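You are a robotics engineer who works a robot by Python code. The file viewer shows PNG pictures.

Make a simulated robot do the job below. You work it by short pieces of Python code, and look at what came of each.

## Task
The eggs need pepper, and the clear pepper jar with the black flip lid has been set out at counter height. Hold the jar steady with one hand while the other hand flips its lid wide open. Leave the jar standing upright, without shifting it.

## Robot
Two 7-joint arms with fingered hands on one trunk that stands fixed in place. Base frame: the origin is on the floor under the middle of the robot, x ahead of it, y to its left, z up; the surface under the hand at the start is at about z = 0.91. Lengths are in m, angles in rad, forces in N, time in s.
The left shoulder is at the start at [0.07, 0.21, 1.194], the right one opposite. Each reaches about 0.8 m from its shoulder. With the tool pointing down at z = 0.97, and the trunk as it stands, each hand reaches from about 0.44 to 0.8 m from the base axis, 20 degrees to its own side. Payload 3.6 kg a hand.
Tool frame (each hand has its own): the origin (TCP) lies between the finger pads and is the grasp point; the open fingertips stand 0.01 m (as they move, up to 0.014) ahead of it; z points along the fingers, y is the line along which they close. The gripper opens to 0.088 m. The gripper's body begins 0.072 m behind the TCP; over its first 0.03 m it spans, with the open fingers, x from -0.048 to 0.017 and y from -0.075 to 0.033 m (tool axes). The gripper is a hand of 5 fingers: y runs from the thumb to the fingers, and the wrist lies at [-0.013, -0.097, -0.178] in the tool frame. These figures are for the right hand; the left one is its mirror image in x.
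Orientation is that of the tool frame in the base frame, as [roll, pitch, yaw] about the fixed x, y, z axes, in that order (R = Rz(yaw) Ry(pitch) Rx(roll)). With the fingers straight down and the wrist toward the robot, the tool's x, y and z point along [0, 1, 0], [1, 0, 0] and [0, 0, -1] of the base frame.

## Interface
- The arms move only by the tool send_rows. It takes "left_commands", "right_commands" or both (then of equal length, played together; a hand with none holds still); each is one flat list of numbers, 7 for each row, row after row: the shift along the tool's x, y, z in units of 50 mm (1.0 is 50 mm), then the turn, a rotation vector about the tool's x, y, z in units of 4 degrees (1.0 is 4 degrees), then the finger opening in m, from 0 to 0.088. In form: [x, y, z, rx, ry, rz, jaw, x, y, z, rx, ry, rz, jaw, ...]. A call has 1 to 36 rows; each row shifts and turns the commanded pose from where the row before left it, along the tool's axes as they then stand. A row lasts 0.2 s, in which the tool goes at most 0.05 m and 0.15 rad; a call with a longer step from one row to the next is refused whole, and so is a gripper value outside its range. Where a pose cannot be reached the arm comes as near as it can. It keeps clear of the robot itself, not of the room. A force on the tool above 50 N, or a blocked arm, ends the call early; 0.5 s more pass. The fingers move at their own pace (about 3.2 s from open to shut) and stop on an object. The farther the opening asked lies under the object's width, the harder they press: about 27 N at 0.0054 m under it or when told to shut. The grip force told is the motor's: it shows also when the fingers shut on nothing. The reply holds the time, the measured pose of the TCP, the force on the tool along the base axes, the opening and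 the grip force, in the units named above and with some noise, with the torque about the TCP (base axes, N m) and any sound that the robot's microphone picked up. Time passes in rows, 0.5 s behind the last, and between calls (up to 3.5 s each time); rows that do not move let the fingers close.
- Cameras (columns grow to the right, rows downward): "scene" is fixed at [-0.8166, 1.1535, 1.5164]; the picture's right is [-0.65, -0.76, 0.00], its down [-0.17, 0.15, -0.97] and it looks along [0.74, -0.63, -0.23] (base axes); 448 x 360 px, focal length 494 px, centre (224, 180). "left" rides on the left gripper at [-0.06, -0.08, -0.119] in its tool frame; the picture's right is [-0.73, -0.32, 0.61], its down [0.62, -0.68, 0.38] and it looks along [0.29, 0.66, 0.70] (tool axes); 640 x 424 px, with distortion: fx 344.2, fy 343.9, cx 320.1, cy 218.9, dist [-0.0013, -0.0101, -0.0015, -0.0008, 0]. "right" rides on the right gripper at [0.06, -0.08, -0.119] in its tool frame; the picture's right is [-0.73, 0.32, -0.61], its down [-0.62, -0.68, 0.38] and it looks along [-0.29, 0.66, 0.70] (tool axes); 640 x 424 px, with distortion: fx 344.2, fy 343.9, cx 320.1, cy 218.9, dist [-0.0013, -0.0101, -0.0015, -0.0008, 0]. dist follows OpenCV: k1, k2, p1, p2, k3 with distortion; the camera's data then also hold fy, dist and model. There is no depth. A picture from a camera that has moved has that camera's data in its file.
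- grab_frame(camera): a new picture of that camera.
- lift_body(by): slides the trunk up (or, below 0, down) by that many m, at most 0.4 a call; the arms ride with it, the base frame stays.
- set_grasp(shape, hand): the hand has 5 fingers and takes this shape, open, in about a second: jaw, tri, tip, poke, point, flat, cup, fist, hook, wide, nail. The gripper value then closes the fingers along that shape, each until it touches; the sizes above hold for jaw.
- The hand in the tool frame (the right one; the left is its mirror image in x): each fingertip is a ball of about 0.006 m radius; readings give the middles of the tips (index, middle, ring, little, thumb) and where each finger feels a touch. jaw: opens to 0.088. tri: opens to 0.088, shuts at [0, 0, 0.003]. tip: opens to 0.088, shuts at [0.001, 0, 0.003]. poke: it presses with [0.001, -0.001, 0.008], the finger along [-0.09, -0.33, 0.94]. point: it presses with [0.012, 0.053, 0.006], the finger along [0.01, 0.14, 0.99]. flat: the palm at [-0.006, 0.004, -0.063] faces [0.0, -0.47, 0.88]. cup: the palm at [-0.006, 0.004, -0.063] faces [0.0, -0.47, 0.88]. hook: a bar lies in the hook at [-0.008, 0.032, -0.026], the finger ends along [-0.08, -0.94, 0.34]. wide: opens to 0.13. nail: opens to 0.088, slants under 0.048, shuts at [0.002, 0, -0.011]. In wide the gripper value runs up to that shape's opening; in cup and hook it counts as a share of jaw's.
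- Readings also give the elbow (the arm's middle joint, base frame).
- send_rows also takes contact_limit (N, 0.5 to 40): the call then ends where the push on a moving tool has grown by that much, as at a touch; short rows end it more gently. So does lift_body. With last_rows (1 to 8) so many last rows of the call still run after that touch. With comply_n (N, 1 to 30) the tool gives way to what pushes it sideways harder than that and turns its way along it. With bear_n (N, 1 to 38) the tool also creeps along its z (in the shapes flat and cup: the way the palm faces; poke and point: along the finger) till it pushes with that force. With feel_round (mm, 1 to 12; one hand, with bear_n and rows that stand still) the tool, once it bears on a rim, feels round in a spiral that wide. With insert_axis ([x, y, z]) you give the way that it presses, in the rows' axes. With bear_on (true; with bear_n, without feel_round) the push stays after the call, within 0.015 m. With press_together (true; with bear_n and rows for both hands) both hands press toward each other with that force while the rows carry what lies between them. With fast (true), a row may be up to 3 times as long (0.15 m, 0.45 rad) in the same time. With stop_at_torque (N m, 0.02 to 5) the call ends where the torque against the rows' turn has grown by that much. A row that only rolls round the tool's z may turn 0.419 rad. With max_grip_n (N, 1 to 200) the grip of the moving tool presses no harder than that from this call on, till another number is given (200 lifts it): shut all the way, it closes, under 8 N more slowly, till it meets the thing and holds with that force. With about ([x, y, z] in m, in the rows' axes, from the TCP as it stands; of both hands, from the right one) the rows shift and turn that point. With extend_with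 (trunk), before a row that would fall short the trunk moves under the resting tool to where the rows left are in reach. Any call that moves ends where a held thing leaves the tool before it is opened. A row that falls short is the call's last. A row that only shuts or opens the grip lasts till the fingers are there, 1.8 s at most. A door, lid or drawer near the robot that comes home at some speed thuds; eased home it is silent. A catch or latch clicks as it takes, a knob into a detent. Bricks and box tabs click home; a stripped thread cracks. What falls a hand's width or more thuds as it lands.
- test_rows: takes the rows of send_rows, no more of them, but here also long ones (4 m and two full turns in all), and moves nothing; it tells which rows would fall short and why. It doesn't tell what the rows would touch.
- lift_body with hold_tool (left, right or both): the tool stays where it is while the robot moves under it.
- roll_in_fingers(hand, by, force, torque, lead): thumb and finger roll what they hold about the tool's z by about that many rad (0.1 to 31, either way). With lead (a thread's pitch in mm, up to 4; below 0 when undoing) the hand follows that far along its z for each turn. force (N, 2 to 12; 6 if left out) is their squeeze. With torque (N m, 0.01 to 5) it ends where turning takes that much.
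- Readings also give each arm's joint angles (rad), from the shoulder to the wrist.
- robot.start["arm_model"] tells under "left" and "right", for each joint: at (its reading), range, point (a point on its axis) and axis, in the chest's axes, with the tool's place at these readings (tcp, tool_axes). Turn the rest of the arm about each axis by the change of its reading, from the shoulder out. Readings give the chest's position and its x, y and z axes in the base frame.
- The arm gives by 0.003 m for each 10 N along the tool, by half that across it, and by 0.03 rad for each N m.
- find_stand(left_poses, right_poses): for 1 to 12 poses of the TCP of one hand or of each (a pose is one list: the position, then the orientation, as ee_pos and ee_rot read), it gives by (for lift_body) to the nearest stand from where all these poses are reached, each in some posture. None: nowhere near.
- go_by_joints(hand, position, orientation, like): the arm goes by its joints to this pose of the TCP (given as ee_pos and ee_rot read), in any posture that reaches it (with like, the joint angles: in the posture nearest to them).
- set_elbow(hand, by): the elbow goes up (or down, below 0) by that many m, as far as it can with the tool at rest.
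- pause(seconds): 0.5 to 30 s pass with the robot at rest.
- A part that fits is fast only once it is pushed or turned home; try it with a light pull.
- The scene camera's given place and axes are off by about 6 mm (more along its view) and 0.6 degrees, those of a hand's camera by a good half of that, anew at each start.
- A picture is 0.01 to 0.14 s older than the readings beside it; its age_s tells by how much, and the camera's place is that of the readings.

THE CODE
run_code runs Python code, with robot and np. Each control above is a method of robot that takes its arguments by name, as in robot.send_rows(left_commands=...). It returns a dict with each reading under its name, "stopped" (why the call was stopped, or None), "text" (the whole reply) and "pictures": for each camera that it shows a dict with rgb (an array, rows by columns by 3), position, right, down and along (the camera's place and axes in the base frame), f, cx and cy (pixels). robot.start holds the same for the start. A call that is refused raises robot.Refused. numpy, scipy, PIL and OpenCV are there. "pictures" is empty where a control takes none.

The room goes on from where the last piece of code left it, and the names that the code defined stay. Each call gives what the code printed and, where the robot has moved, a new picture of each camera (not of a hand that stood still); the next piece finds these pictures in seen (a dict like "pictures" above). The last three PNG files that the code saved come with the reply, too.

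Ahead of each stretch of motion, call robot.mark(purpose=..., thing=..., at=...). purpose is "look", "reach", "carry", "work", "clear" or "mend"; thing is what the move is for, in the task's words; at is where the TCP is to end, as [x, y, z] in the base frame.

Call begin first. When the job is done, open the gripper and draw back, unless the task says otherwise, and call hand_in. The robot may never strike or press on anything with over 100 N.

Request:
begin()

```text
The code runs in /workdir/runs/start0.
clock: 0.0
left_ee_pos: [0.3405, 0.453, 1.2916]
left_ee_rot: [-3.139, 0.001, 1.57]
left_force: [0.1, 0.4, -0.1]
left_ft_torque: [-0.05, -0.01, 0.01]
left_gripper_width: 0.0878
left_grasp_force: 0.0
left_shape: jaw
left_fingertips: [[-0.0051, 0.0489, 0.0017], [0.0086, 0.05, 0.0038], [0.0223, 0.0501, -0.0001], [0.0362, 0.0484, -0.016], [-0.0002, -0.0501, 0.0017]]
left_joint angles: [0.679, 2.257, -0.257, 1.815, 2.22, -1.253, 0.033]
left_elbow: [-0.0275, 0.4542, 1.36]
right_ee_pos: [0.4094, -0.3173, 1.2332]
right_ee_rot: [-3.141, -0.001, 1.57]
right_force: [0.7, 0.1, 1.1]
right_ft_torque: [-0.01, 0.0, -0.01]
right_gripper_width: 0.0879
right_grasp_force: 0.1
right_shape: jaw
right_fingertips: [[0.0056, 0.0491, 0.0019], [-0.0092, 0.0502, 0.0032], [-0.0234, 0.0495, -0.0001], [-0.0362, 0.0478, -0.0165], [-0.0002, -0.05, 0.0007]]
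right_joint angles: [0.271, 2.21, 0.152, 2.112, 1.983, -1.049, 0.604]
right_elbow: [0.0447, -0.4521, 1.3793]
trunk travel left (down, up): [-0.73, 0.21]
chest position: [0.0, 0.0001, 1.1941]
chest axes: [[1.0, 0.0, -0.0008], [0.0, 1.0, -0.0003], [0.0008, 0.0003, 1.0]]
at 0 s; pictures: scene, right, left
```

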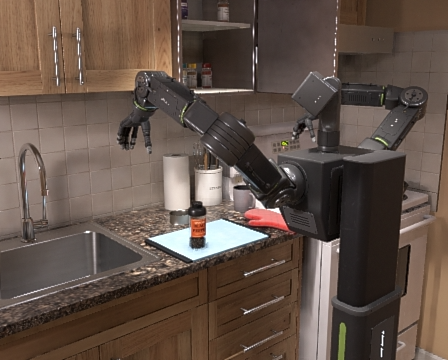

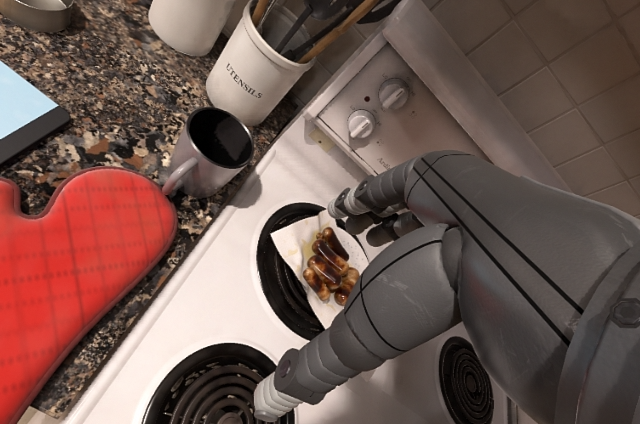

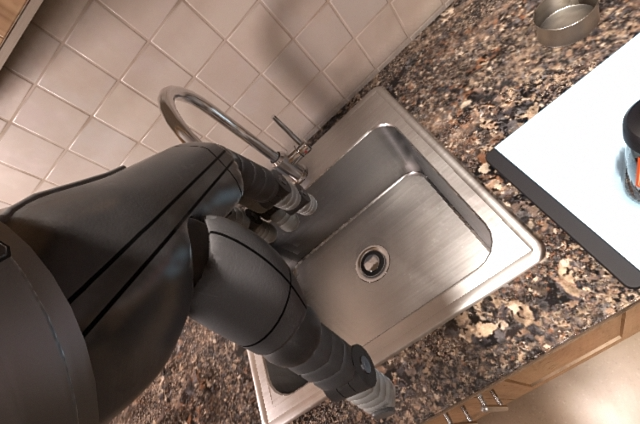

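```python
from PIL import Image
import cv2, json
S=robot.start
print(S.keys())
for k,p in S['pictures'].items():
    print(k,{a:b for a,b in p.items() if a!='rgb'})
print(S['arm_model'])
def crop(p,box,s,name):
    im=Image.fromarray(np.asarray(p['rgb']).astype(np.uint8)).crop(box)
    im.resize((im.width*s,im.height*s),Image.BICUBIC).save(name)
crop(S['pictures']['scene'],(130,150,290,280),6,'a.png')
crop(S['pictures']['scene'],(178,192,218,256),14,'b.png')
crop(S['pictures']['left'],(480,0,640,300),3,'c.png')
```

```text
dict_keys(['stopped', 'text', 'clock', 'left_ee_pos', 'left_ee_rot', 'left_force', 'left_ft_torque', 'left_gripper_width', 'left_grasp_force', 'left_shape', 'left_fingertips', 'left_joint angles', 'left_elbow', 'right_ee_pos', 'right_ee_rot', 'right_force', 'right_ft_torque', 'right_gripper_width', 'right_grasp_force', 'right_shape', 'right_fingertips', 'right_joint angles', 'right_elbow', 'trunk travel left (down, up)', 'chest position', 'chest axes', 'pictures', 'arm_model'])
scene {'position': array([-0.8166,  1.1535,  1.5164]), 'right': array([-0.6519, -0.7583,  0.    ]), 'down': array([-0.175 ,  0.1504, -0.973 ]), 'along': array([ 0.7379, -0.6343, -0.2307]), 'f': 494.5, 'cx': 224.0, 'cy': 180.0, 'age_s': 0.056}
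right {'position': array([ 0.3291, -0.2548,  1.3521]), 'right': array([ 0.3229, -0.7269,  0.6061]), 'down': array([-0.6812, -0.6231, -0.3843]), 'along': array([ 0.657 , -0.2889, -0.6963]), 'f': 344.2, 'cx': 320.1, 'cy': 218.9, 'fy': 343.9, 'dist': array([-0.0013, -0.0101, -0.0015, -0.0008,  0.    ]), 'model': 'radial', 'age_s': 0.047}
left {'position': array([0.2628, 0.3938, 1.4098]), 'right': array([-0.3228, -0.7261, -0.6071]), 'down': array([-0.6814,  0.6234, -0.3832]), 'along': array([ 0.6568,  0.2901, -0.696 ]), 'f': 344.2, 'cx': 320.1, 'cy': 218.9, 'fy': 343.9, 'dist': array([-0.0013, -0.0101, -0.0015, -0.0008,  0.    ]), 'model': 'radial', 'age_s': 0.034}
{'left': {'at': [0.67893, 2.25619, -0.25587, 1.81567, 2.21988, -1.2535, 0.03403], 'range': [[-1.15192, 2.96706], [-0.40143, 2.56563], [-2.56563, 2.56563], [0.03491, 2.51327], [-2.86234, 2.86234], [-1.41372, 1.41372], [-3.00197, 3.00197]], 'point': [[0.069, 0.142, 0.0002], [0.069, 0.2099, 0.0003], [0.0324, 0.2812, 0.0456], [-0.0276, 0.4521, 0.1646], [0.0555, 0.472, 0.2118], [0.2428, 0.4656, 0.2758], [0.276, 0.4656, 0.2319]], 'axis': [[0.0, -1.0, -0.0003], [0.7777, -0.0002, 0.6286], [0.3979, -0.774, -0.4925], [0.274, 0.6126, -0.7414], [-0.9459, 0.0323, -0.3229], [-0.0271, -0.9994, -0.0206], [-0.6023, -0.0001, 0.7983]], 'slides': [False, False, False, False, False, False, False], 'tcp': [0.3398, 0.453, 0.098], 'tool_axes': [[0.0, 1.0, 0.0001], [1.0, 0.0, 0.0006], [0.0006, 0.0001, -1.0]]}, 'right': {'at': [0.2714, 2.20889, 0.15254, 2.11115, 1.98217, -1.04912, 0.60353], 'range': [[-1.15192, 2.96706], [-0.40143, 2.56563], [-2.56563, 2.56563], [0.03491, 2.51327], [-2.86234, 2.86234], [-1.41372, 1.41372], [-3.00197, 3.00197]], 'point': [[0.069, -0.1427, 0.0002], [0.069, -0.2106, 0.0001], [0.0543, -0.2846, 0.0529], [0.0467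, -0.4545, 0.1872], [0.1376, -0.4274, 0.2104], [0.31, -0.3302, 0.2171], [0.3431, -0.3302, 0.1732]], 'axis': [[0.0, -1.0, -0.0003], [-0.9632, 0.0001, -0.2688], [-0.1601, -0.8034, 0.5735], [-0.3597, 0.5886, 0.724], [0.8706, 0.4908, 0.0335], [0.4515, -0.8241, 0.342], [0.6033, -0.0004, -0.7975]], 'slides': [False, False, False, False, False, False, False], 'tcp': [0.4072, -0.3177, 0.0394], 'tool_axes': [[0.0014, 1.0, 0.0005], [1.0, -0.0014, 0.0019], [0.0019, 0.0005, -1.0]]}}
at 0 s; pictures: a.png, b.png, c.png
```

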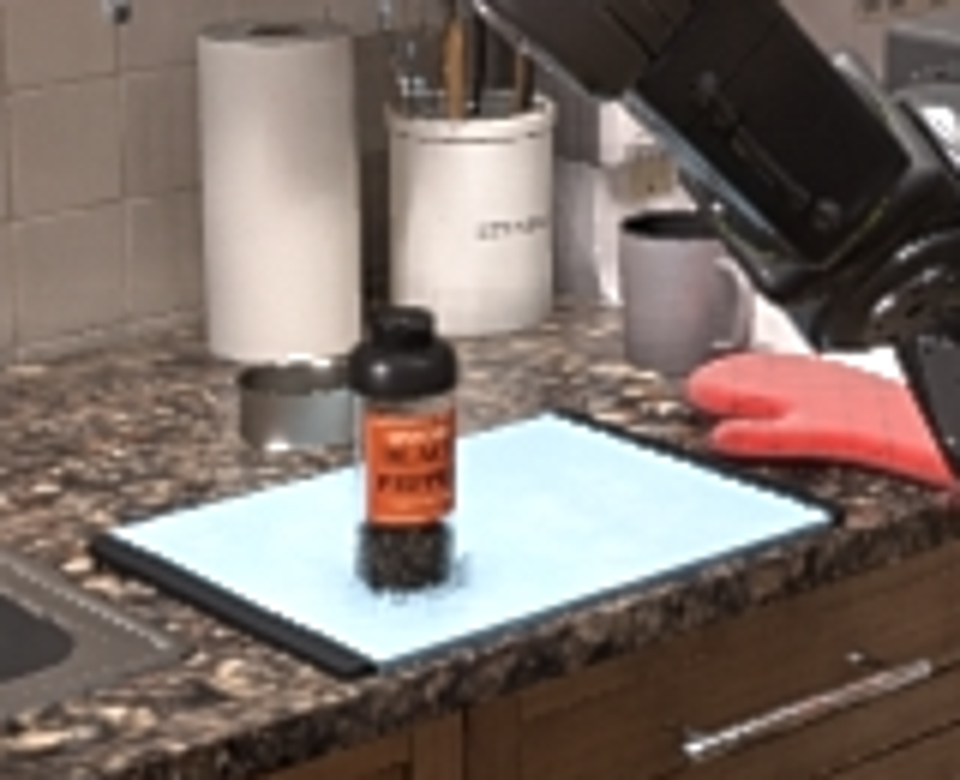

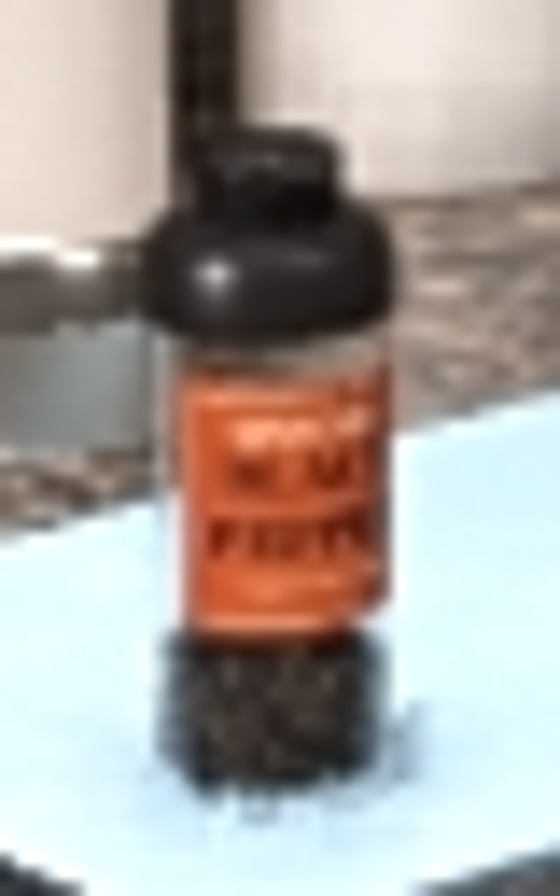

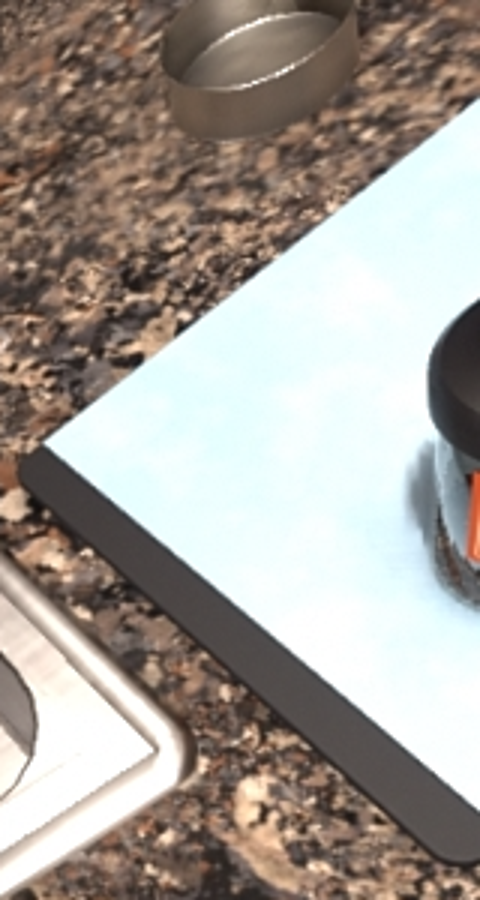

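```python
from scipy.spatial.transform import Rotation as Rot
def ray(p,u,v):
    if 'dist' in p:
        K=np.array([[p['f'],0,p['cx']],[0,p['fy'],p['cy']],[0,0,1.]])
        x,y=cv2.undistortPoints(np.array([[[u,v]]],float),K,np.array(p['dist']))[0,0]
    else: x,y=(u-p['cx'])/p['f'],(v-p['cy'])/p['f']
    d=p['along']+x*p['right']+y*p['down']
    return np.array(p['position']),d/np.linalg.norm(d)
def onz(p,u,v,z):
    o,d=ray(p,u,v); return o+d*(z-o[2])/d[2]
def proj(p,X):
    X=np.atleast_2d(X)-p['position']
    x=X@p['right']/(X@p['along']);y=X@p['down']/(X@p['along'])
    if 'dist' in p:
        k1,k2,p1,p2,k3=p['dist'];r=x*x+y*y;c=1+k1*r+k2*r*r
        x,y=x*c+2*p1*x*y+p2*(r+2*x*x),y*c+p1*(r+2*y*y)+2*p2*x*y
    return np.c_[p['cx']+p['f']*x,p['cy']+p.get('fy',p['f'])*y]
def tri(*rs):
    A=np.zeros((3,3));b=np.zeros(3)
    for o,d in rs:
        M=np.eye(3)-np.outer(d,d);A+=M;b+=M@o
    X=np.linalg.solve(A,b)
    return X,[np.linalg.norm(np.cross(X-o,d)) for o,d in rs]
np.set_printoptions(precision=4,suppress=True)
P=S['pictures'];sc=P['scene']
print('board corner far-left',tri(ray(sc,130+107/6,150+530/6),ray(P['left'],480+44/3,443/3)))
print('board corner far-right',tri(ray(sc,130+550/6,150+413/6),ray(P['right'],58,105)))
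for z in (0.91,0.92,0.93):
    print(z,'jar base',onz(sc,178+270/14,192+757/14,z), 'left edge', onz(P['left'],626,178,z))
    print([onz(sc,130+u/6,150+v/6,z) for u,v in [(107,530),(550,413),(830,512),(380,663)]])
fr=[robot.grab_frame(camera='scene') for i in range(12)]
print(fr[0].keys())
```

```text
board corner far-left (array([0.6024, 0.2842, 0.916 ]), [np.float64(0.0018042616389797907), np.float64(0.0018042616389798726)])
board corner far-right (array([ 0.5997, -0.0538,  0.9166]), [np.float64(0.0019934984272061904), np.float64(0.0019934984272061773)])
0.91 jar base [0.4438 0.1898 0.91  ] left edge [0.4501 0.2117 0.91  ]
[array([0.6186, 0.2763, 0.91  ]), array([ 0.6193, -0.0686,  0.91  ]), array([ 0.3618, -0.0706,  0.91  ]), array([0.352 , 0.2764, 0.91  ])]
0.92 jar base [0.423  0.2057 0.92  ] left edge [0.4464 0.2153 0.92  ]
[array([0.5949, 0.2908, 0.92  ]), array([ 0.5957, -0.0484,  0.92  ]), array([ 0.3423, -0.0504,  0.92  ]), array([0.3327, 0.2909, 0.92  ])]
0.93 jar base [0.4022 0.2216 0.93  ] left edge [0.4426 0.219  0.93  ]
[array([0.5713, 0.3052, 0.93  ]), array([ 0.572 , -0.0283,  0.93  ]), array([ 0.3229, -0.0302,  0.93  ]), array([0.3135, 0.3053, 0.93  ])]
dict_keys(['stopped', 'text', 'taken', 'pictures'])
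at 0 s; pictures: none, as the robot has not moved
```

```python
def avg(cam,n=10):
    fr=[robot.grab_frame(camera=cam)['pictures'][cam] for i in range(n)]
    p=dict(fr[-1]);p['rgb']=np.mean([f['rgb'] for f in fr],0);return p
def cropg(p,box,s,name,g=0.55):
    a=(np.clip(np.asarray(p['rgb'],float)/255,0,1)**g*255)[box[1]:box[3],box[0]:box[2]]
    a=cv2.resize(a,None,fx=s,fy=s,interpolation=cv2.INTER_CUBIC)
    Image.fromarray(np.clip(a,0,255).astype(np.uint8)).save(name)
sc0=avg('scene',16)
cropg(sc0,(180,194,216,226),24,'a.png')
J=np.array([0.433,0.19])
for z in (0.917,1.0,1.02,1.04,1.06,1.08): print(z,proj(sc,[*J,z]))
print(np.linalg.norm(np.r_[J,1.0]-sc['position'])/494.5)
```

```text
0.917 [[199.1517 244.9742]]
1.0 [[198.8638 221.5585]]
1.02 [[198.7934 215.8348]]
1.04 [[198.7226 210.0789]]
1.06 [[198.6514 204.2907]]
1.08 [[198.5798 198.4697]]
0.00335747517652091
at 0 s; pictures: a.png
```

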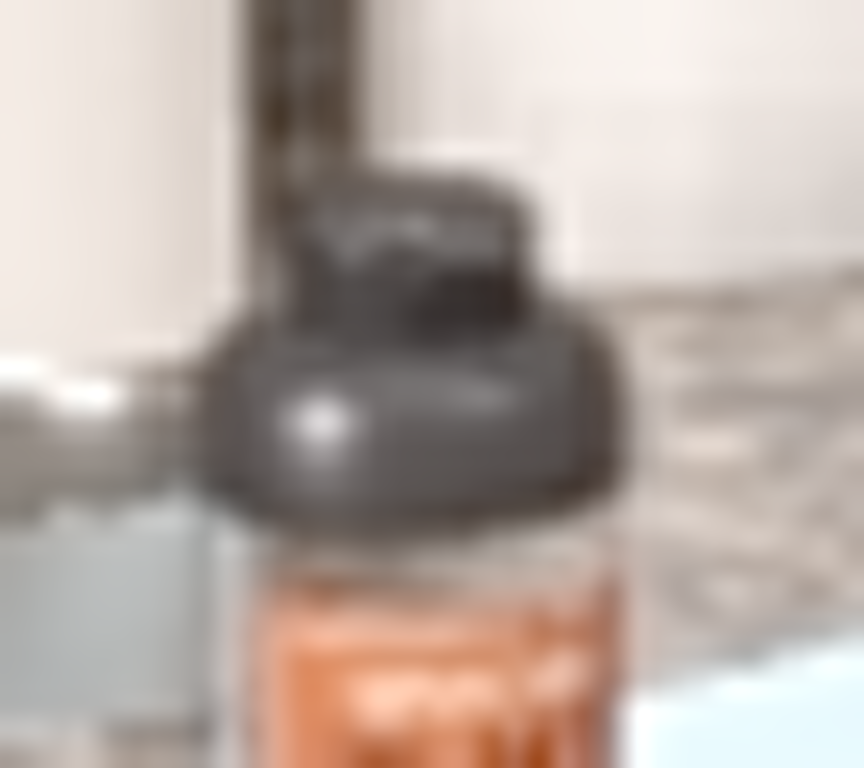

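```python
cropg(sc0,(130,0,448,240),4,'a.png',0.7)
def onx(p,u,v,x):
    o,d=ray(p,u,v); return o+d*(x-o[0])/d[0]
print('wall foot',onz(sc,130,209,0.91),onz(P['left'],400,58,0.91))
for x in (0.55,0.6,0.65):
    print(x,onx(sc,60,94,x),onx(sc,180,92,x),onx(sc,253,91,x))
def Rm(rpy): return Rot.from_euler('xyz',rpy).as_matrix()
def rpy(R): return Rot.from_matrix(R).as_euler('xyz')
def pose(r,h): return np.array(r[h+'_ee_pos']),Rm(r[h+'_ee_rot'])
def rows_from(p0,R0,poses,jaw):
    out=[];p,R=p0,R0
    for i,(q,Q) in enumerate(poses):
        d=R.T@(q-p)/0.05; w=Rot.from_matrix(R.T@Q).as_rotvec()/np.radians(4)
        out+= [*d,*w,jaw[i] if np.ndim(jaw) else jaw]; p,R=q,Q
    return [float(x) for x in out]
def ease(n): 
    t=np.arange(1,n+1)/n; return 0.35*t+0.65*(3*t*t-2*t**3)
def path(p0,R0,p1,R1,n,ctrl=None,s=None):
    w=Rot.from_matrix(R0.T@R1).as_rotvec();out=[]
    for t in (ease(n) if s is None else s):
        q=p0+(p1-p0)*t if ctrl is None else (1-t)**2*p0+2*t*(1-t)*ctrl+t*t*p1
        out.append((q,R0@Rot.from_rotvec(w*t).as_matrix()))
    return out
def sideL(a,pitch=0):
    a=np.radians(a);b=np.radians(pitch)
    z=np.array([np.cos(a)*np.cos(b),np.sin(a)*np.cos(b),-np.sin(b)]);y=np.array([-np.sin(a),np.cos(a),0]);return np.c_[np.cross(y,z),y,z]
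def sideR(a,pitch=0,roll=0):
    a=np.radians(a);b=np.radians(pitch)
    z=np.array([np.cos(a)*np.cos(b),np.sin(a)*np.cos(b),-np.sin(b)]);y=np.array([np.sin(a),-np.cos(a),0]);return np.c_[np.cross(y,z),y,z]@Rot.from_euler('z',roll,degrees=True).as_matrix()
pL,RL=pose(S,'left');pR,RR=pose(S,'right')
for a in (-60,-75,-90):
    R1=sideL(a);g=np.r_[J,0.99];pre=g-0.09*R1[:,2]+[0,0,0.05]
    ps=path(pL,RL,pre,R1,16)+path(pre,R1,g,R1,6)
    print(a,robot.test_rows(left_commands=rows_from(pL,RL,ps,0.088))['text'])
for a in (50,70,90):
    R1=sideR(a,10);g=np.array([0.41,0.195,1.055])-R1@[0.012,0.053,0.0]
    ps=path(pR,RR,g,R1,20)
    print(a,robot.test_rows(right_commands=rows_from(pR,RR,ps,0.088))['text'])
```

```text
wall foot [0.9779 0.1392 0.91  ] [0.9468 0.2646 0.91  ]
0.55 [0.55   0.5858 1.4311] [0.55   0.1727 1.4213] [ 0.55   -0.1658  1.4125]
0.6 [0.6    0.5651 1.4279] [0.6    0.1368 1.4178] [ 0.6    -0.214   1.4087]
0.65 [0.65   0.5443 1.4248] [0.65   0.1009 1.4144] [ 0.65   -0.2623  1.4049]
-60 left hand would fall short: row 16, 17, 18, 19, 20, 21, 22 (row 16: joint 3 at its end (1 is at the shoulder); short by 0.009 m and 0.052 rad; another posture of the arm reaches the last pose; with extend_with the robot looks for a place from which the rows are in reach)
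left fingertips at the last pose, as now bent (base frame): [[0.478, 0.213, 0.995], [0.479, 0.213, 0.981], [0.478, 0.216, 0.967], [0.468, 0.229, 0.954], [0.392, 0.165, 0.99]]
-75 left hand would fall short: row 15, 16, 17, 18, 19, 20, 21, 22 (row 15: joint 3, 5 at its end (1 is at the shoulder); short by 0.003 m and 0.017 rad; another posture of the arm reaches the last pose; with extend_with the robot looks for a place from which the rows are in reach)
left fingertips at the last pose, as now bent (base frame): [[0.482, 0.202, 0.996], [0.483, 0.201, 0.982], [0.483, 0.204, 0.968], [0.477, 0.219, 0.955], [0.386, 0.177, 0.99]]
-90 left hand would fall short: row 14, 15, 16, 17, 18, 19, 20, 21, 22 (row 14: joint 3, 5 at its end (1 is at the shoulder); short by 0.01 m and 0.052 rad; another posture of the arm reaches the last pose; with extend_with the robot looks for a place from which the rows are in reach)
left fingertips at the last pose, as now bent (base frame): [[0.483, 0.189, 0.995], [0.484, 0.188, 0.981], [0.484, 0.191, 0.967], [0.482, 0.207, 0.954], [0.384, 0.19, 0.99]]
50 right hand would fall short: row 7, 8, 9, 10, 11, 12, 13, 14, 15, 16, 17, 18, 19, 20 (row 7: joint 4 at its end (1 is at the shoulder); short by 0.01 m and 0.035 rad; the last pose is in reach with the trunk moved by -0.45 m; with extend_with the robot looks for a place from which the rows are in reach)
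right fingertips at the last pose, as now bent (base frame): [[0.407, 0.198, 1.048], [0.407, 0.196, 1.034], [0.403, 0.192, 1.02], [0.39, 0.18, 1.01], [0.33, 0.26, 1.043]]
70 right hand would fall short: row 8, 9, 10, 11, 12, 13, 14, 15, 16, 17, 18, 19, 20 (row 8: joint 4 at its end (1 is at the shoulder); short by 0.018 m and 0.052 rad; another posture of the arm reaches the last pose; with extend_with the robot looks for a place from which the rows are in reach)
right fingertips at the last pose, as now bent (base frame): [[0.406, 0.197, 1.047], [0.406, 0.195, 1.034], [0.404, 0.19, 1.02], [0.396, 0.174, 1.01], [0.312, 0.229, 1.043]]
90 right hand would fall short: row 10, 11, 12, 13, 14, 15, 16, 17, 18, 19, 20 (row 10: joint 4 at its end (1 is at the shoulder); short by 0.037 m and 0.087 rad; another posture of the arm reaches the last pose; with extend_with the robot looks for a place from which the rows are in reach)
right fingertips at the last pose, as now bent (base frame): [[0.406, 0.195, 1.048], [0.407, 0.194, 1.034], [0.407, 0.189, 1.02], [0.405, 0.171, 1.01], [0.307, 0.194, 1.043]]
at 0 s; pictures: scene, a.png
```

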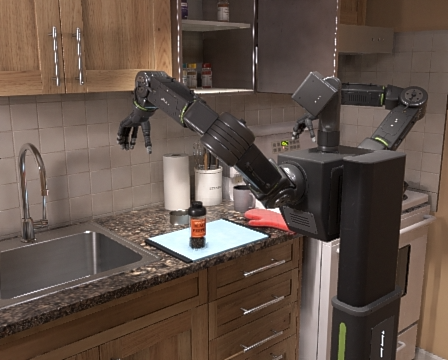

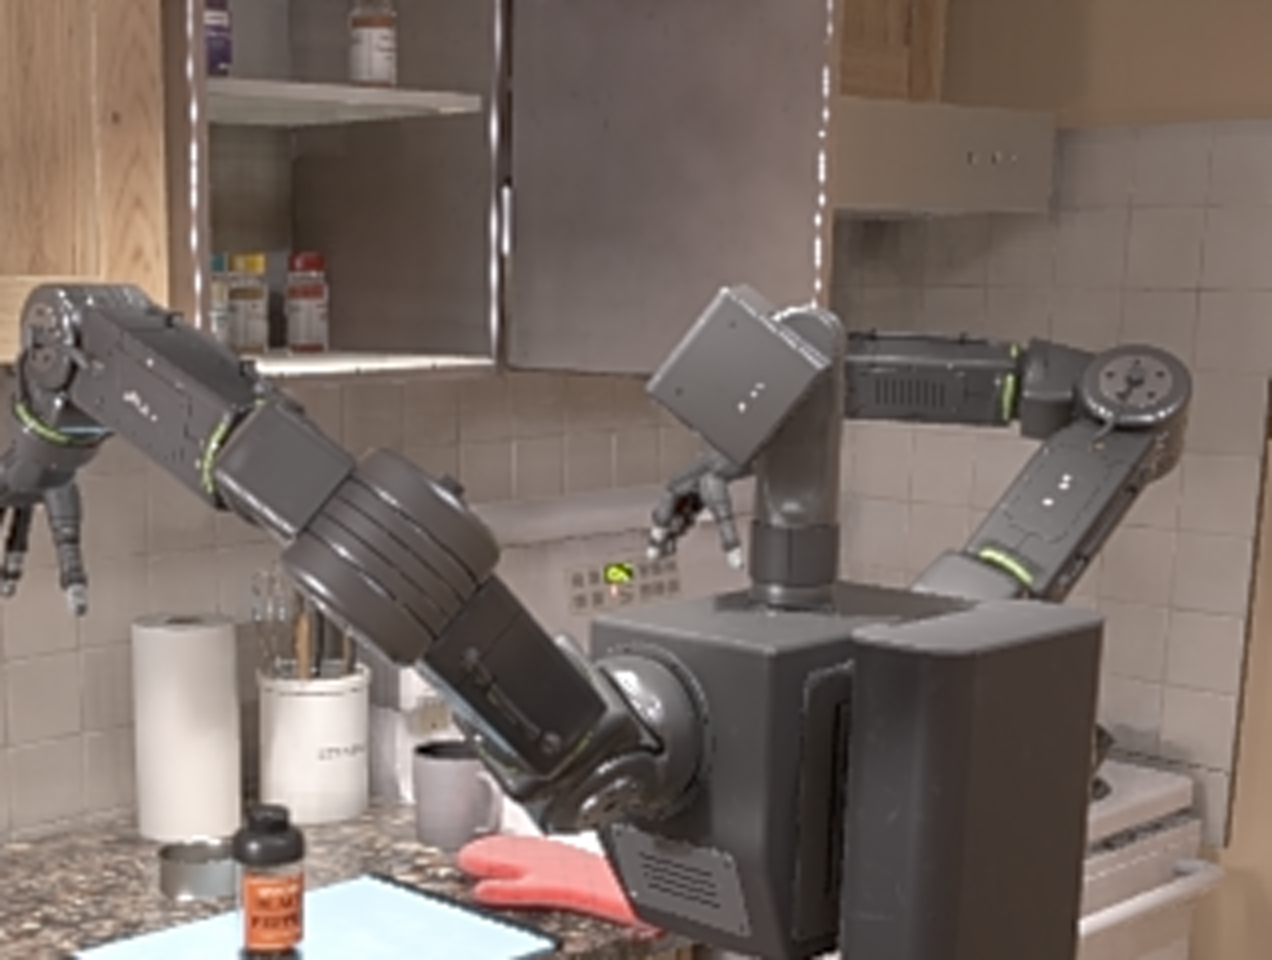

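```python
from scipy.optimize import least_squares
AM=S['arm_model']
def fk(h,q,cz=1.1941):
    m=AM[h];R=np.eye(3);t=np.zeros(3);pts=[]
    for i in range(7):
        a=np.array(m['axis'][i]);a=a/np.linalg.norm(a);c=np.array(m['point'][i])
        pts.append(R@c+t)
        Q=Rot.from_rotvec(a*(q[i]-m['at'][i])).as_matrix()
        t=t+R@(c-Q@c);R=R@Q
    o=np.array([0,0,cz])
    return R@np.array(m['tcp'])+t+o,R@np.array(m['tool_axes']).T,np.array(pts)+o
def ik(h,p,R,q0,cz=1.1941,w=0.002):
    rg=np.array(AM[h]['range'])
    def f(q):
        a,B,_=fk(h,q,cz);return np.r_[a-p,0.3*Rot.from_matrix(R.T@B).as_rotvec(),w*(q-q0)]
    s=least_squares(f,np.clip(q0,rg[:,0]+0.031,rg[:,1]-0.031),bounds=(rg[:,0]+0.03,rg[:,1]-0.03))
    return s.x,np.linalg.norm(s.fun[:6])
rng=np.random.default_rng(0)
def sols(h,p,R,cz=1.1941,n=25):
    rg=np.array(AM[h]['range']);out=[]
    for i in range(n):
        q,e=ik(h,p,R,rng.uniform(rg[:,0],rg[:,1]),cz,0.0005)
        if e<0.001: out.append(q)
    out.sort(key=lambda q:fk(h,q,cz)[2][3][2])
    return out
print(S['left_joint angles'],S['right_joint angles'])
for a in (-75,):
    print('L',a)
    for q in sols('left',np.r_[J,0.99],sideL(a)): print(q.round(2),fk('left',q)[2][3].round(3))
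for a in (70,90):
    R1=sideR(a,10);g=np.array([0.41,0.195,1.055])-R1@[0.012,0.053,0.0]
    print('R',a)
    for q in sols('right',g,R1): print(q.round(2),fk('right',q)[2][3].round(3))
```

```text
[0.679, 2.257, -0.257, 1.815, 2.22, -1.253, 0.033] [0.271, 2.21, 0.152, 2.112, 1.983, -1.049, 0.604]
L -75
[-0.05 -0.22  0.62  2.15 -1.81  1.38 -2.73] [0.077 0.159 0.89 ]
[-0.05 -0.22  0.62  2.15  1.33 -1.38  0.41] [0.077 0.159 0.89 ]
[-0.05 -0.22  0.62  2.15  1.33 -1.38  0.41] [0.077 0.159 0.89 ]
[-0.3   0.3   0.28  2.15 -1.54  0.79 -2.66] [0.011 0.308 0.908]
[-0.3   0.3   0.28  2.15 -1.54  0.78 -2.66] [0.01  0.308 0.908]
[-0.33  0.41  0.22  2.15  1.67 -0.67  0.47] [0.006 0.337 0.921]
[-0.34  0.46  0.19  2.15  1.7  -0.61  0.46] [0.005 0.352 0.928]
[-0.34  0.47  0.19  2.15 -1.43  0.6  -2.69] [0.005 0.354 0.929]
[-0.38  0.91 -0.05  2.15 -0.61  0.19  2.97] [0.026 0.451 1.007]
[-0.38  0.95 -0.08  2.15 -0.37  0.17  2.75] [0.03  0.458 1.016]
[-0.37  0.96 -0.09  2.15  2.83 -0.17 -0.45] [0.031 0.46  1.018]
[-0.35  1.05 -0.16  2.15 -2.83 -0.17 -1.03] [0.042 0.474 1.038]
[ 0.46  1.41 -1.2   2.15  1.38  0.53  1.23] [0.112 0.508 1.13 ]
[ 0.46  1.41 -1.2   2.15 -1.76 -0.53 -1.91] [0.112 0.508 1.131]
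[ 0.5   1.41 -1.24  2.15 -1.76 -0.54 -1.91] [0.114 0.508 1.132]
[ 0.76  1.42 -1.52  2.15 -1.73 -0.58 -1.93] [0.122 0.509 1.141]
[ 1.27  1.4  -2.08  2.15 -1.67 -0.67 -1.94] [0.139 0.508 1.158]
[ 1.64  1.33 -2.51  2.15  1.53  0.77  1.19] [0.16  0.504 1.178]
[ 1.67  1.32 -2.54  2.15  1.54  0.78  1.19] [0.163 0.503 1.18 ]
R 70
[ 0.14 -0.11 -1.16  2.11 -0.67 -1.03  2.05] [ 0.124 -0.149  0.897]
[-0.01 -0.19 -1.08  2.11  2.47  0.93 -1.26] [ 0.081 -0.129  0.897]
[-0.02 -0.19 -1.07  2.11  2.47  0.92 -1.27] [ 0.077 -0.126  0.898]
[ 0.33 -0.04 -1.27  2.11  2.49  1.16 -0.91] [ 0.176 -0.17   0.908]
[-0.31 -0.37 -0.94  2.11 -0.58 -0.71  1.48] [ 0.    -0.077  0.925]
[-0.31 -0.37 -0.94  2.11 -0.58 -0.71  1.48] [ 0.    -0.077  0.925]
[ 0.69  0.03 -1.5   2.11  2.6   1.38 -0.58] [ 0.268 -0.19   0.959]
[ 0.69  0.03 -1.5   2.11  2.6   1.38 -0.58] [ 0.268 -0.19   0.959]
[ 0.69  0.03 -1.5   2.11  2.6   1.38 -0.58] [ 0.268 -0.19   0.959]
[ 0.69  0.03 -1.5   2.11 -0.55 -1.38  2.56] [ 0.268 -0.19   0.959]
[ 0.69  0.03 -1.5   2.11 -0.55 -1.38  2.56] [ 0.268 -0.19   0.959]
[ 0.69  0.03 -1.5   2.11 -0.55 -1.38  2.56] [ 0.268 -0.19   0.959]
R 90
[-0.06 -0.18 -0.79  2.2   0.13 -0.88  1.19] [ 0.072 -0.134  0.896]
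[-0.07 -0.19 -0.78  2.2   0.13 -0.88  1.17] [ 0.069 -0.131  0.896]
[-0.21 -0.34 -0.71  2.2   0.2  -0.91  0.92] [ 0.032 -0.091  0.913]
[-0.24 -0.37 -0.69  2.2   0.22 -0.92  0.86] [ 0.025 -0.082  0.918]
[-0.24 -0.37 -0.69  2.2   0.22 -0.92  0.86] [ 0.025 -0.082  0.918]
[ 0.41  0.16 -1.12  2.2  -0.11 -0.87  2.  ] [ 0.204 -0.233  0.918]
[ 0.48  0.19 -1.18  2.2  -0.14 -0.88  2.1 ] [ 0.221 -0.242  0.928]
[ 0.56  0.22 -1.24  2.2  -0.17 -0.89  2.2 ] [ 0.239 -0.25   0.94 ]
[ 1.21  0.26 -1.77  2.2   2.83  1.06 -0.15] [ 0.351 -0.262  1.082]
[ 1.21  0.26 -1.78  2.2   2.83  1.06 -0.15] [ 0.352 -0.262  1.082]
[ 1.22  0.26 -1.78  2.2   2.83  1.06 -0.15] [ 0.352 -0.261  1.084]
[ 1.56  0.14 -2.05  2.2   2.83  1.18  0.25] [ 0.376 -0.227  1.177]
[ 2.06 -0.26 -2.39  2.2  -0.2  -1.35 -2.22] [ 0.337 -0.114  1.313]
at 0 s; pictures: none, as the robot has not moved
```

```python
RgL=sideL(-75);g=np.r_[J,0.99];preL=g-0.09*RgL[:,2]+[0,0,0.04]
qL0=np.array(S['left_joint angles']);qR0=np.array(S['right_joint angles'])
qpre,e=ik('left',preL,RgL,np.array([-0.36,0.75,0.2,2.15,1.8,-0.6,0.4]));print(qpre,e)
qg,e=ik('left',g,RgL,qpre);print(qg,e,fk('left',qg)[2][3])
for t in np.linspace(0,1,11):
    p,R,pts=fk('left',qL0+(qpre-qL0)*t);print(round(t,1),p.round(3),'wrist',pts[5].round(3),'elbow',pts[3].round(3))
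print('faucet',onz(sc,28,241,0.915),tri(ray(sc,29,146),ray(P['left'],168,92)))
import inspect
print([m for m in dir(robot) if not m.startswith('_')])
```

```text
[-0.4654  0.614   0.4815  2.1227  2.031  -0.7215  0.3851] 1.0700174475551542e-05
[-0.3545  0.5305  0.1584  2.1461  1.7583 -0.5393  0.4341] 1.771874000005795e-05 [0.0051 0.3691 0.9383]
0.0 [0.34  0.453 1.292] wrist [0.243 0.466 1.47 ] elbow [-0.028  0.452  1.359]
0.1 [0.381 0.418 1.25 ] wrist [0.291 0.46  1.427] elbow [0.014 0.479 1.335]
0.2 [0.41  0.379 1.21 ] wrist [0.328 0.453 1.38 ] elbow [0.05  0.498 1.301]
0.3 [0.428 0.341 1.174] wrist [0.353 0.446 1.331] elbow [0.077 0.511 1.259]
0.4 [0.437 0.307 1.143] wrist [0.368 0.439 1.281] elbow [0.095 0.517 1.211]
0.5 [0.44  0.279 1.119] wrist [0.374 0.433 1.232] elbow [0.102 0.514 1.16 ]
0.6 [0.44  0.259 1.099] wrist [0.37  0.429 1.184] elbow [0.097 0.505 1.109]
0.7 [0.437 0.249 1.082] wrist [0.357 0.427 1.138] elbow [0.081 0.488 1.061]
0.8 [0.431 0.248 1.067] wrist [0.336 0.426 1.094] elbow [0.055 0.464 1.02 ]
0.9 [0.423 0.258 1.05 ] wrist [0.307 0.425 1.053] elbow [0.022 0.434 0.988]
1.0 [0.41  0.277 1.03 ] wrist [0.27  0.424 1.017] elbow [-0.017  0.398  0.966]
faucet [0.8547 0.613  0.915 ] (array([0.8158, 0.5941, 1.2548]), [np.float64(0.00392171090533924), np.float64(0.003921710905339661)])
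['Refused', 'start']
at 0 s; pictures: none, as the robot has not moved
```

```python
preL=g-0.12*RgL[:,2]+[0,0,0.06]
qpre,e=ik('left',preL,RgL,np.array([-0.36,0.75,0.2,2.15,1.8,-0.6,0.4]));print(qpre,e)
robot.mark(purpose='reach',thing='pepper jar',at=[float(x) for x in g])
r=robot.go_by_joints(hand='left',position=preL.tolist(),orientation=rpy(RgL).tolist(),like=qpre.tolist())
print(r['text'])
L1=avg('left',6)
u,v=proj(L1,[*J,1.05])[0];print(u,v)
cropg(L1,(int(u)-70,int(v)-60,int(u)+70,int(v)+60),7,'a.png')
```

```text
[-0.4783  0.6324  0.5971  2.1022  2.0835 -0.8031  0.4147] 1.2647443483363093e-05
solution.py:74: UserWarning: Gimbal lock detected. Setting third angle to zero since it is not possible to uniquely determine all angles.
clock: 3.5
left_ee_pos: [0.403, 0.3053, 1.0505]
left_ee_rot: [2.638, 1.568, 1.327]
left_force: [0.3, 0.5, -0.5]
left_ft_torque: [0.02, -0.01, 0.02]
left_gripper_width: 0.0882
left_grasp_force: 0.1
left_shape: jaw
left_fingertips: [[-0.0051, 0.0489, 0.0017], [0.0086, 0.05, 0.0038], [0.0223, 0.0501, -0.0001], [0.0362, 0.0484, -0.016], [-0.0002, -0.0501, 0.0017]]
left_joint angles: [0.185, 1.841, -0.998, 2.108, 1.098, 0.841, 1.759]
left_elbow: [0.0748, 0.5126, 1.2531]
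right_ee_pos: [0.4099, -0.317, 1.2331]
right_ee_rot: [-3.139, -0.001, 1.57]
right_force: [0.2, -0.2, -1.3]
right_ft_torque: [0.01, -0.02, 0.0]
right_gripper_width: 0.0879
right_grasp_force: 0.1
right_shape: jaw
right_fingertips: [[0.0056, 0.0491, 0.0019], [-0.0092, 0.0502, 0.0032], [-0.0234, 0.0495, -0.0001], [-0.0362, 0.0478, -0.0165], [-0.0002, -0.05, 0.0007]]
right_joint angles: [0.271, 2.21, 0.152, 2.112, 1.983, -1.049, 0.604]
right_elbow: [0.0466, -0.4538, 1.3824]
trunk travel left (down, up): [-0.73, 0.21]
chest position: [0.0004, 0.0003, 1.1944]
chest axes: [[1.0, 0.0, -0.0011], [0.0, 1.0, -0.0004], [0.0011, 0.0004, 1.0]]
434.4197808448767 326.4685472699117
at 3 s; pictures: scene, left, a.png
```

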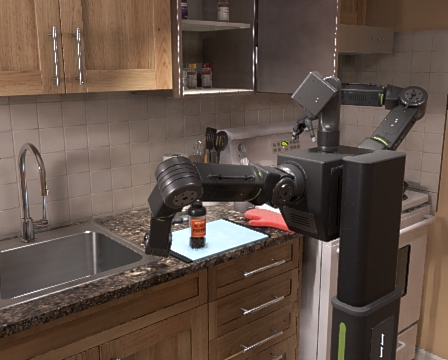

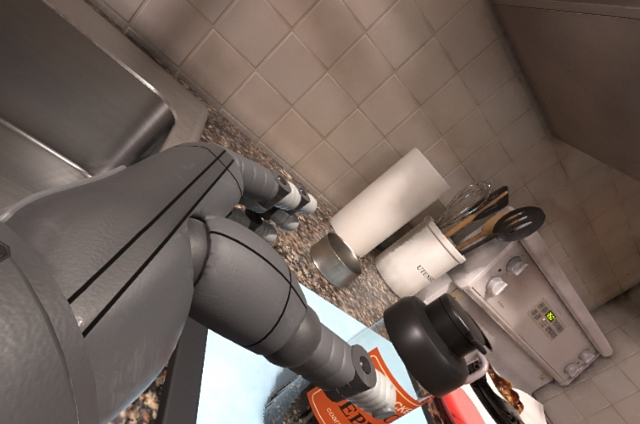

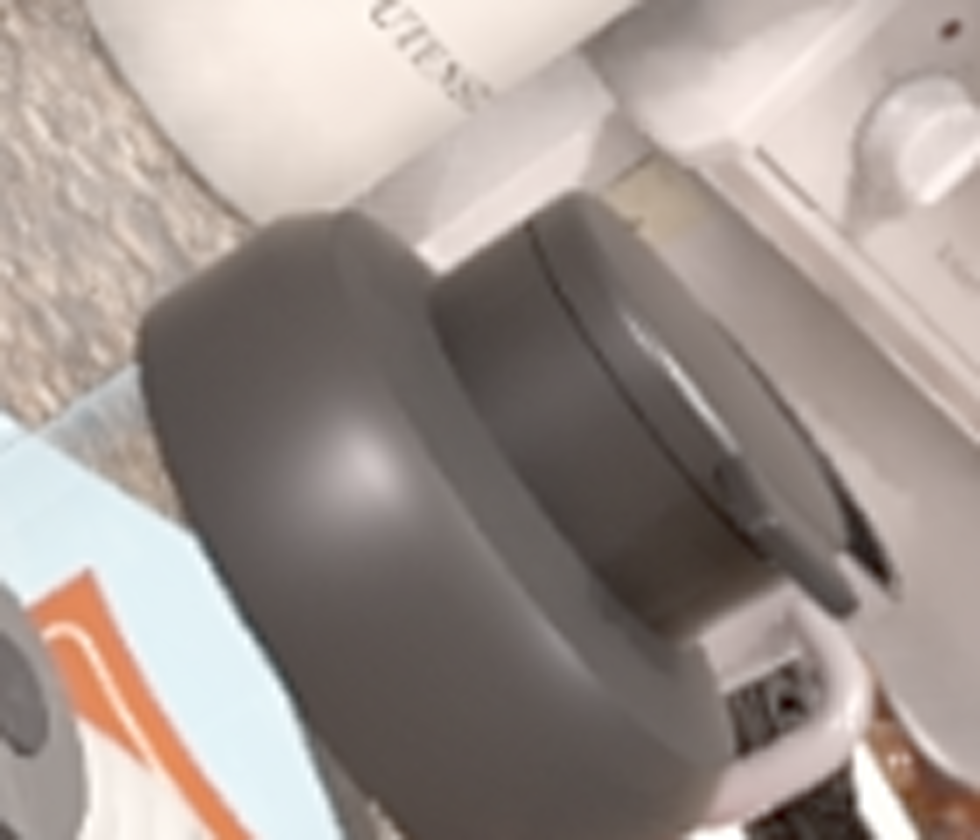

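```python
import warnings;warnings.filterwarnings('ignore')
def virt(p,X,f=2400,W=1000,H=900,g=0.55):
    a=np.array(X)-p['position'];a/=np.linalg.norm(a);rt=np.cross(a,[0,0,1.]);rt/=np.linalg.norm(rt);dn=np.cross(a,rt)
    uu,vv=np.meshgrid(np.arange(W),np.arange(H))
    D=a+((uu-W/2)/f)[...,None]*rt+((vv-H/2)/f)[...,None]*dn
    uv=proj(p,p['position']+D.reshape(-1,3)).reshape(H,W,2).astype(np.float32)
    im=(np.clip(np.asarray(p['rgb'],np.float32)/255,0,1)**g*255)
    out=np.clip(cv2.remap(im,uv[...,0],uv[...,1],cv2.INTER_CUBIC),0,255).astype(np.uint8)
    return dict(rgb=out,position=p['position'],along=a,right=rt,down=dn,f=f,cx=W/2,cy=H/2)
def save(v,n): Image.fromarray(v['rgb']).save(n)
V1=virt(L1,[*J,1.045]);save(V1,'a.png');print(L1['position'])
V1b=virt(L1,[J[0]-0.012,J[1],1.06],f=5000,g=0.45);save(V1b,'b.png')
```

```text
[0.2947 0.4016 1.1079]
at 3 s; pictures: a.png, b.png
```

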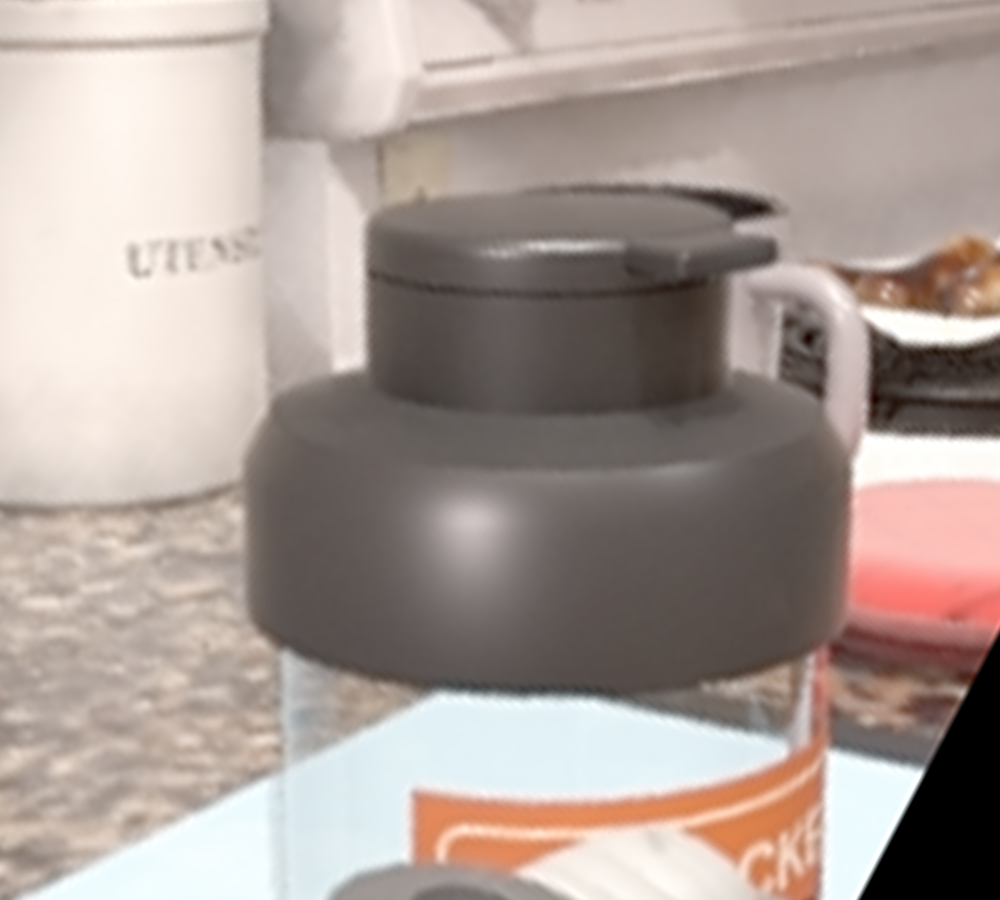

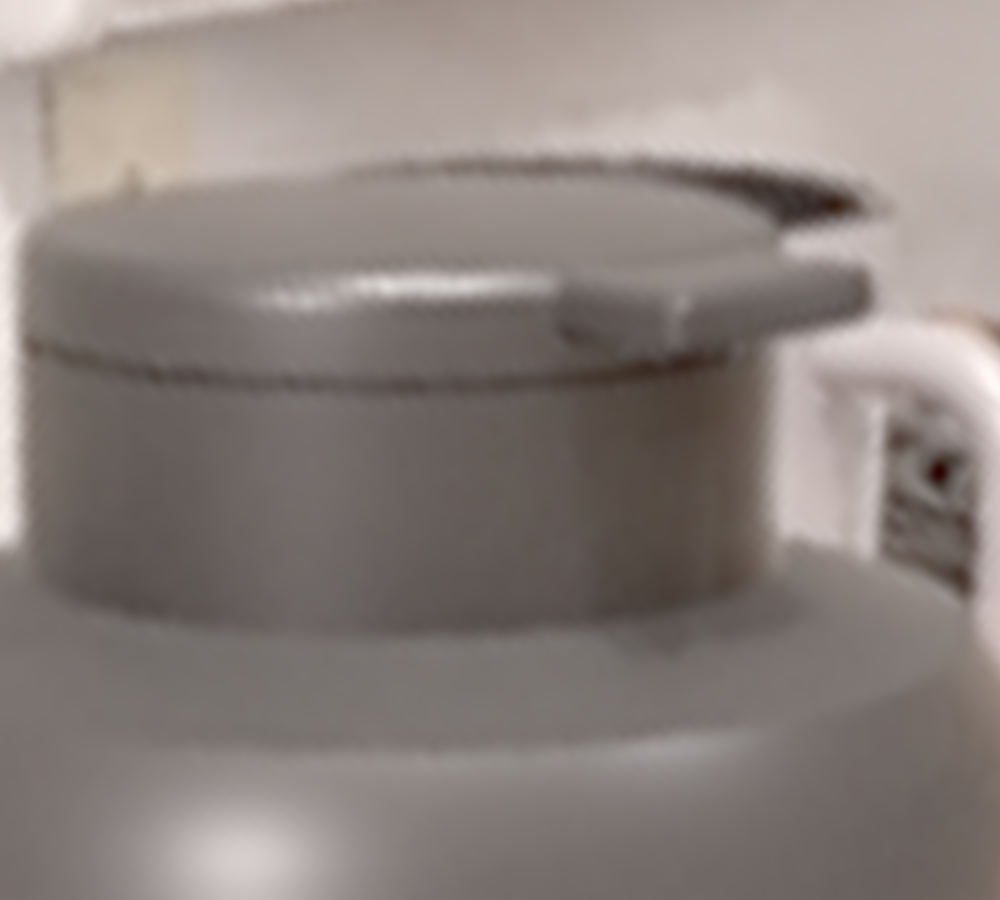

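```python
V0=virt(P['left'],[*J,0.99],f=2400);save(V0,'a.png')
V1c=virt(L1,[*J,0.98],f=1000,g=0.8);save(V1c,'b.png')
print(tri(ray(V1,548,225),ray(sc,196.8,202.3)))
print(tri(ray(V1c,500,450),ray(sc,196.8,202.3)))
print('corner',proj(sc,[0.6024,0.2842,0.916]),130+107/6,150+530/6)
print(onz(P['left'],480+44/3,443/3,0.918),onz(P['right'],58,105,0.918),onz(V1,500,668,0.918))
```

```text
(array([0.4132, 0.2126, 1.0748]), [np.float64(0.0006995569785930179), np.float64(0.0006995569785928984)])
(array([0.3565, 0.2796, 1.0718]), [np.float64(0.03278502926384648), np.float64(0.03278502926384626)])
corner [[148.314  238.3956]] 147.83333333333334 238.33333333333331
[0.5997 0.2833 0.918 ] [ 0.5967 -0.056   0.918 ] [ 0.5937 -0.0558  0.918 ]
at 3 s; pictures: a.png, b.png
```

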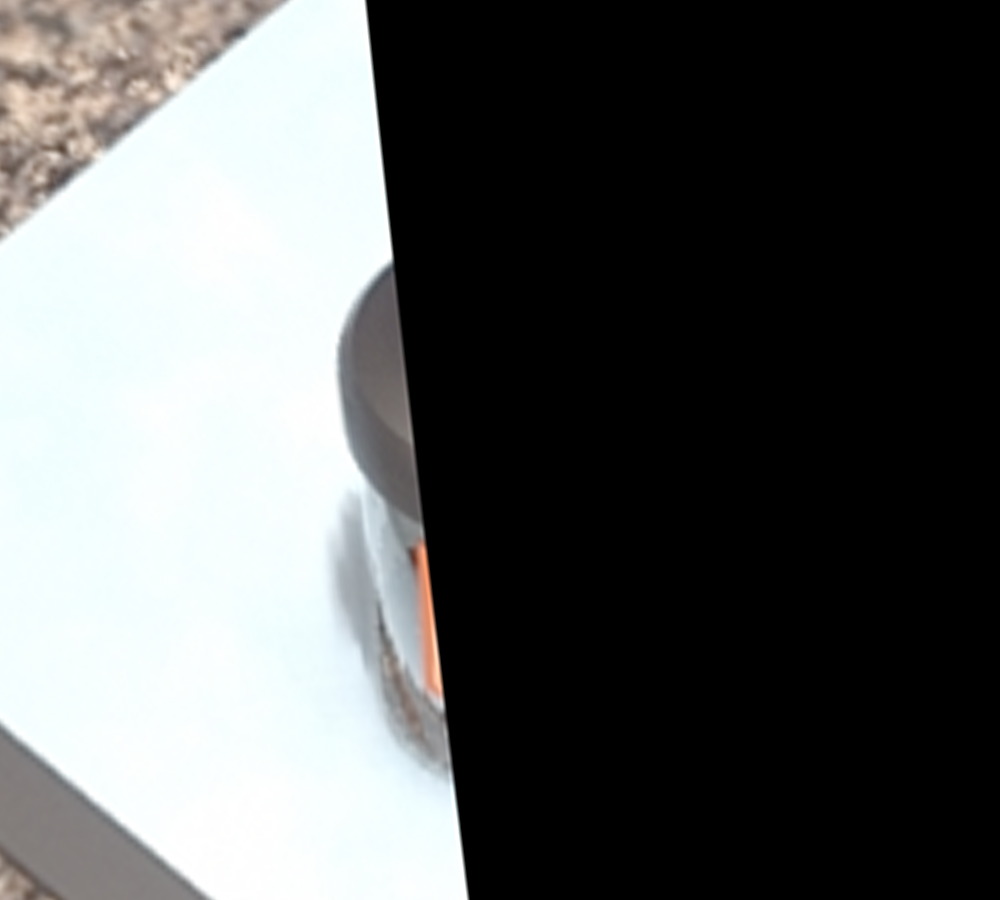

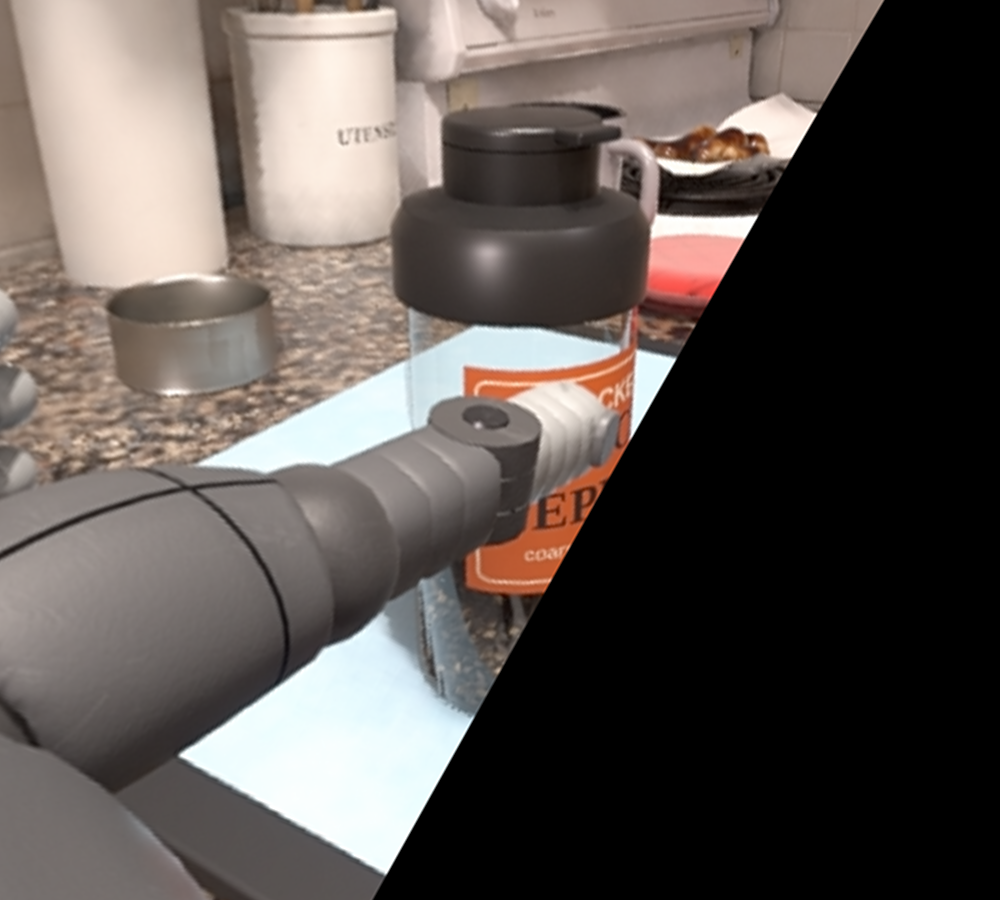

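```python
def cres(p,pts,c,z,r): return [np.linalg.norm(onz(p,u,v,z)[:2]-c)-r for u,v in pts]
def tres(p,pts,c,r):
    out=[]
    for u,v in pts:
        o,d=ray(p,u,v);d=d[:2]/np.linalg.norm(d[:2]);e=c-o[:2];out.append(abs(e[0]*d[1]-e[1]*d[0])-r)
    return out
def f(x):
    c=x[:2];rc,rb,z1=x[2:5]
    return np.r_[tres(V1,[(246,520),(851,520)],c,rc),tres(V1,[(281,700),(822,700)],c,rb),
      tres(V0,[(339,385),(343,425)],c,rc),tres(V0,[(364,510),(377,620)],c,rb),
      cres(V0,[(360,475),(385,500),(415,518)],c,z1,rc-0.0005),
      0.3*np.array(cres(V1,[(300,652),(420,683),(548,692),(700,680),(800,651)],c,z1,rc-0.0005)),
      0.5*np.array(cres(V0,[(400,730),(440,765)],c,0.918,rb-0.001)),
      0.5*np.array(cres(V1c,[(440,696),(468,712)],c,0.918,rb-0.001))]
s=least_squares(f,[0.425,0.2,0.03,0.027,1.025]);print(s.x,s.fun*1000)
print('label corner',tri(ray(V0,412,551),ray(V1,414,792)))
print(proj(sc,[[*s.x[:2],0.918],[*s.x[:2],1.07]]))
```

```text
[0.4199 0.2021 0.0315 0.0282 1.0345] [-1.5007 -0.4473 -1.2569  0.6204  0.3581  0.3708  1.2638  0.679   1.1847
  0.5004 -0.3151 -0.1871 -0.1269 -0.0891 -0.0553 -0.0446  0.1183 -0.7911
 -0.7415 -1.1983]
label corner (array([0.4162, 0.2331, 1.0239]), [np.float64(0.001585214301422709), np.float64(0.0015852143014226103)])
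[[198.6919 246.6026]
 [198.1437 202.8691]]
at 3 s; pictures: none, as the robot has not moved
```

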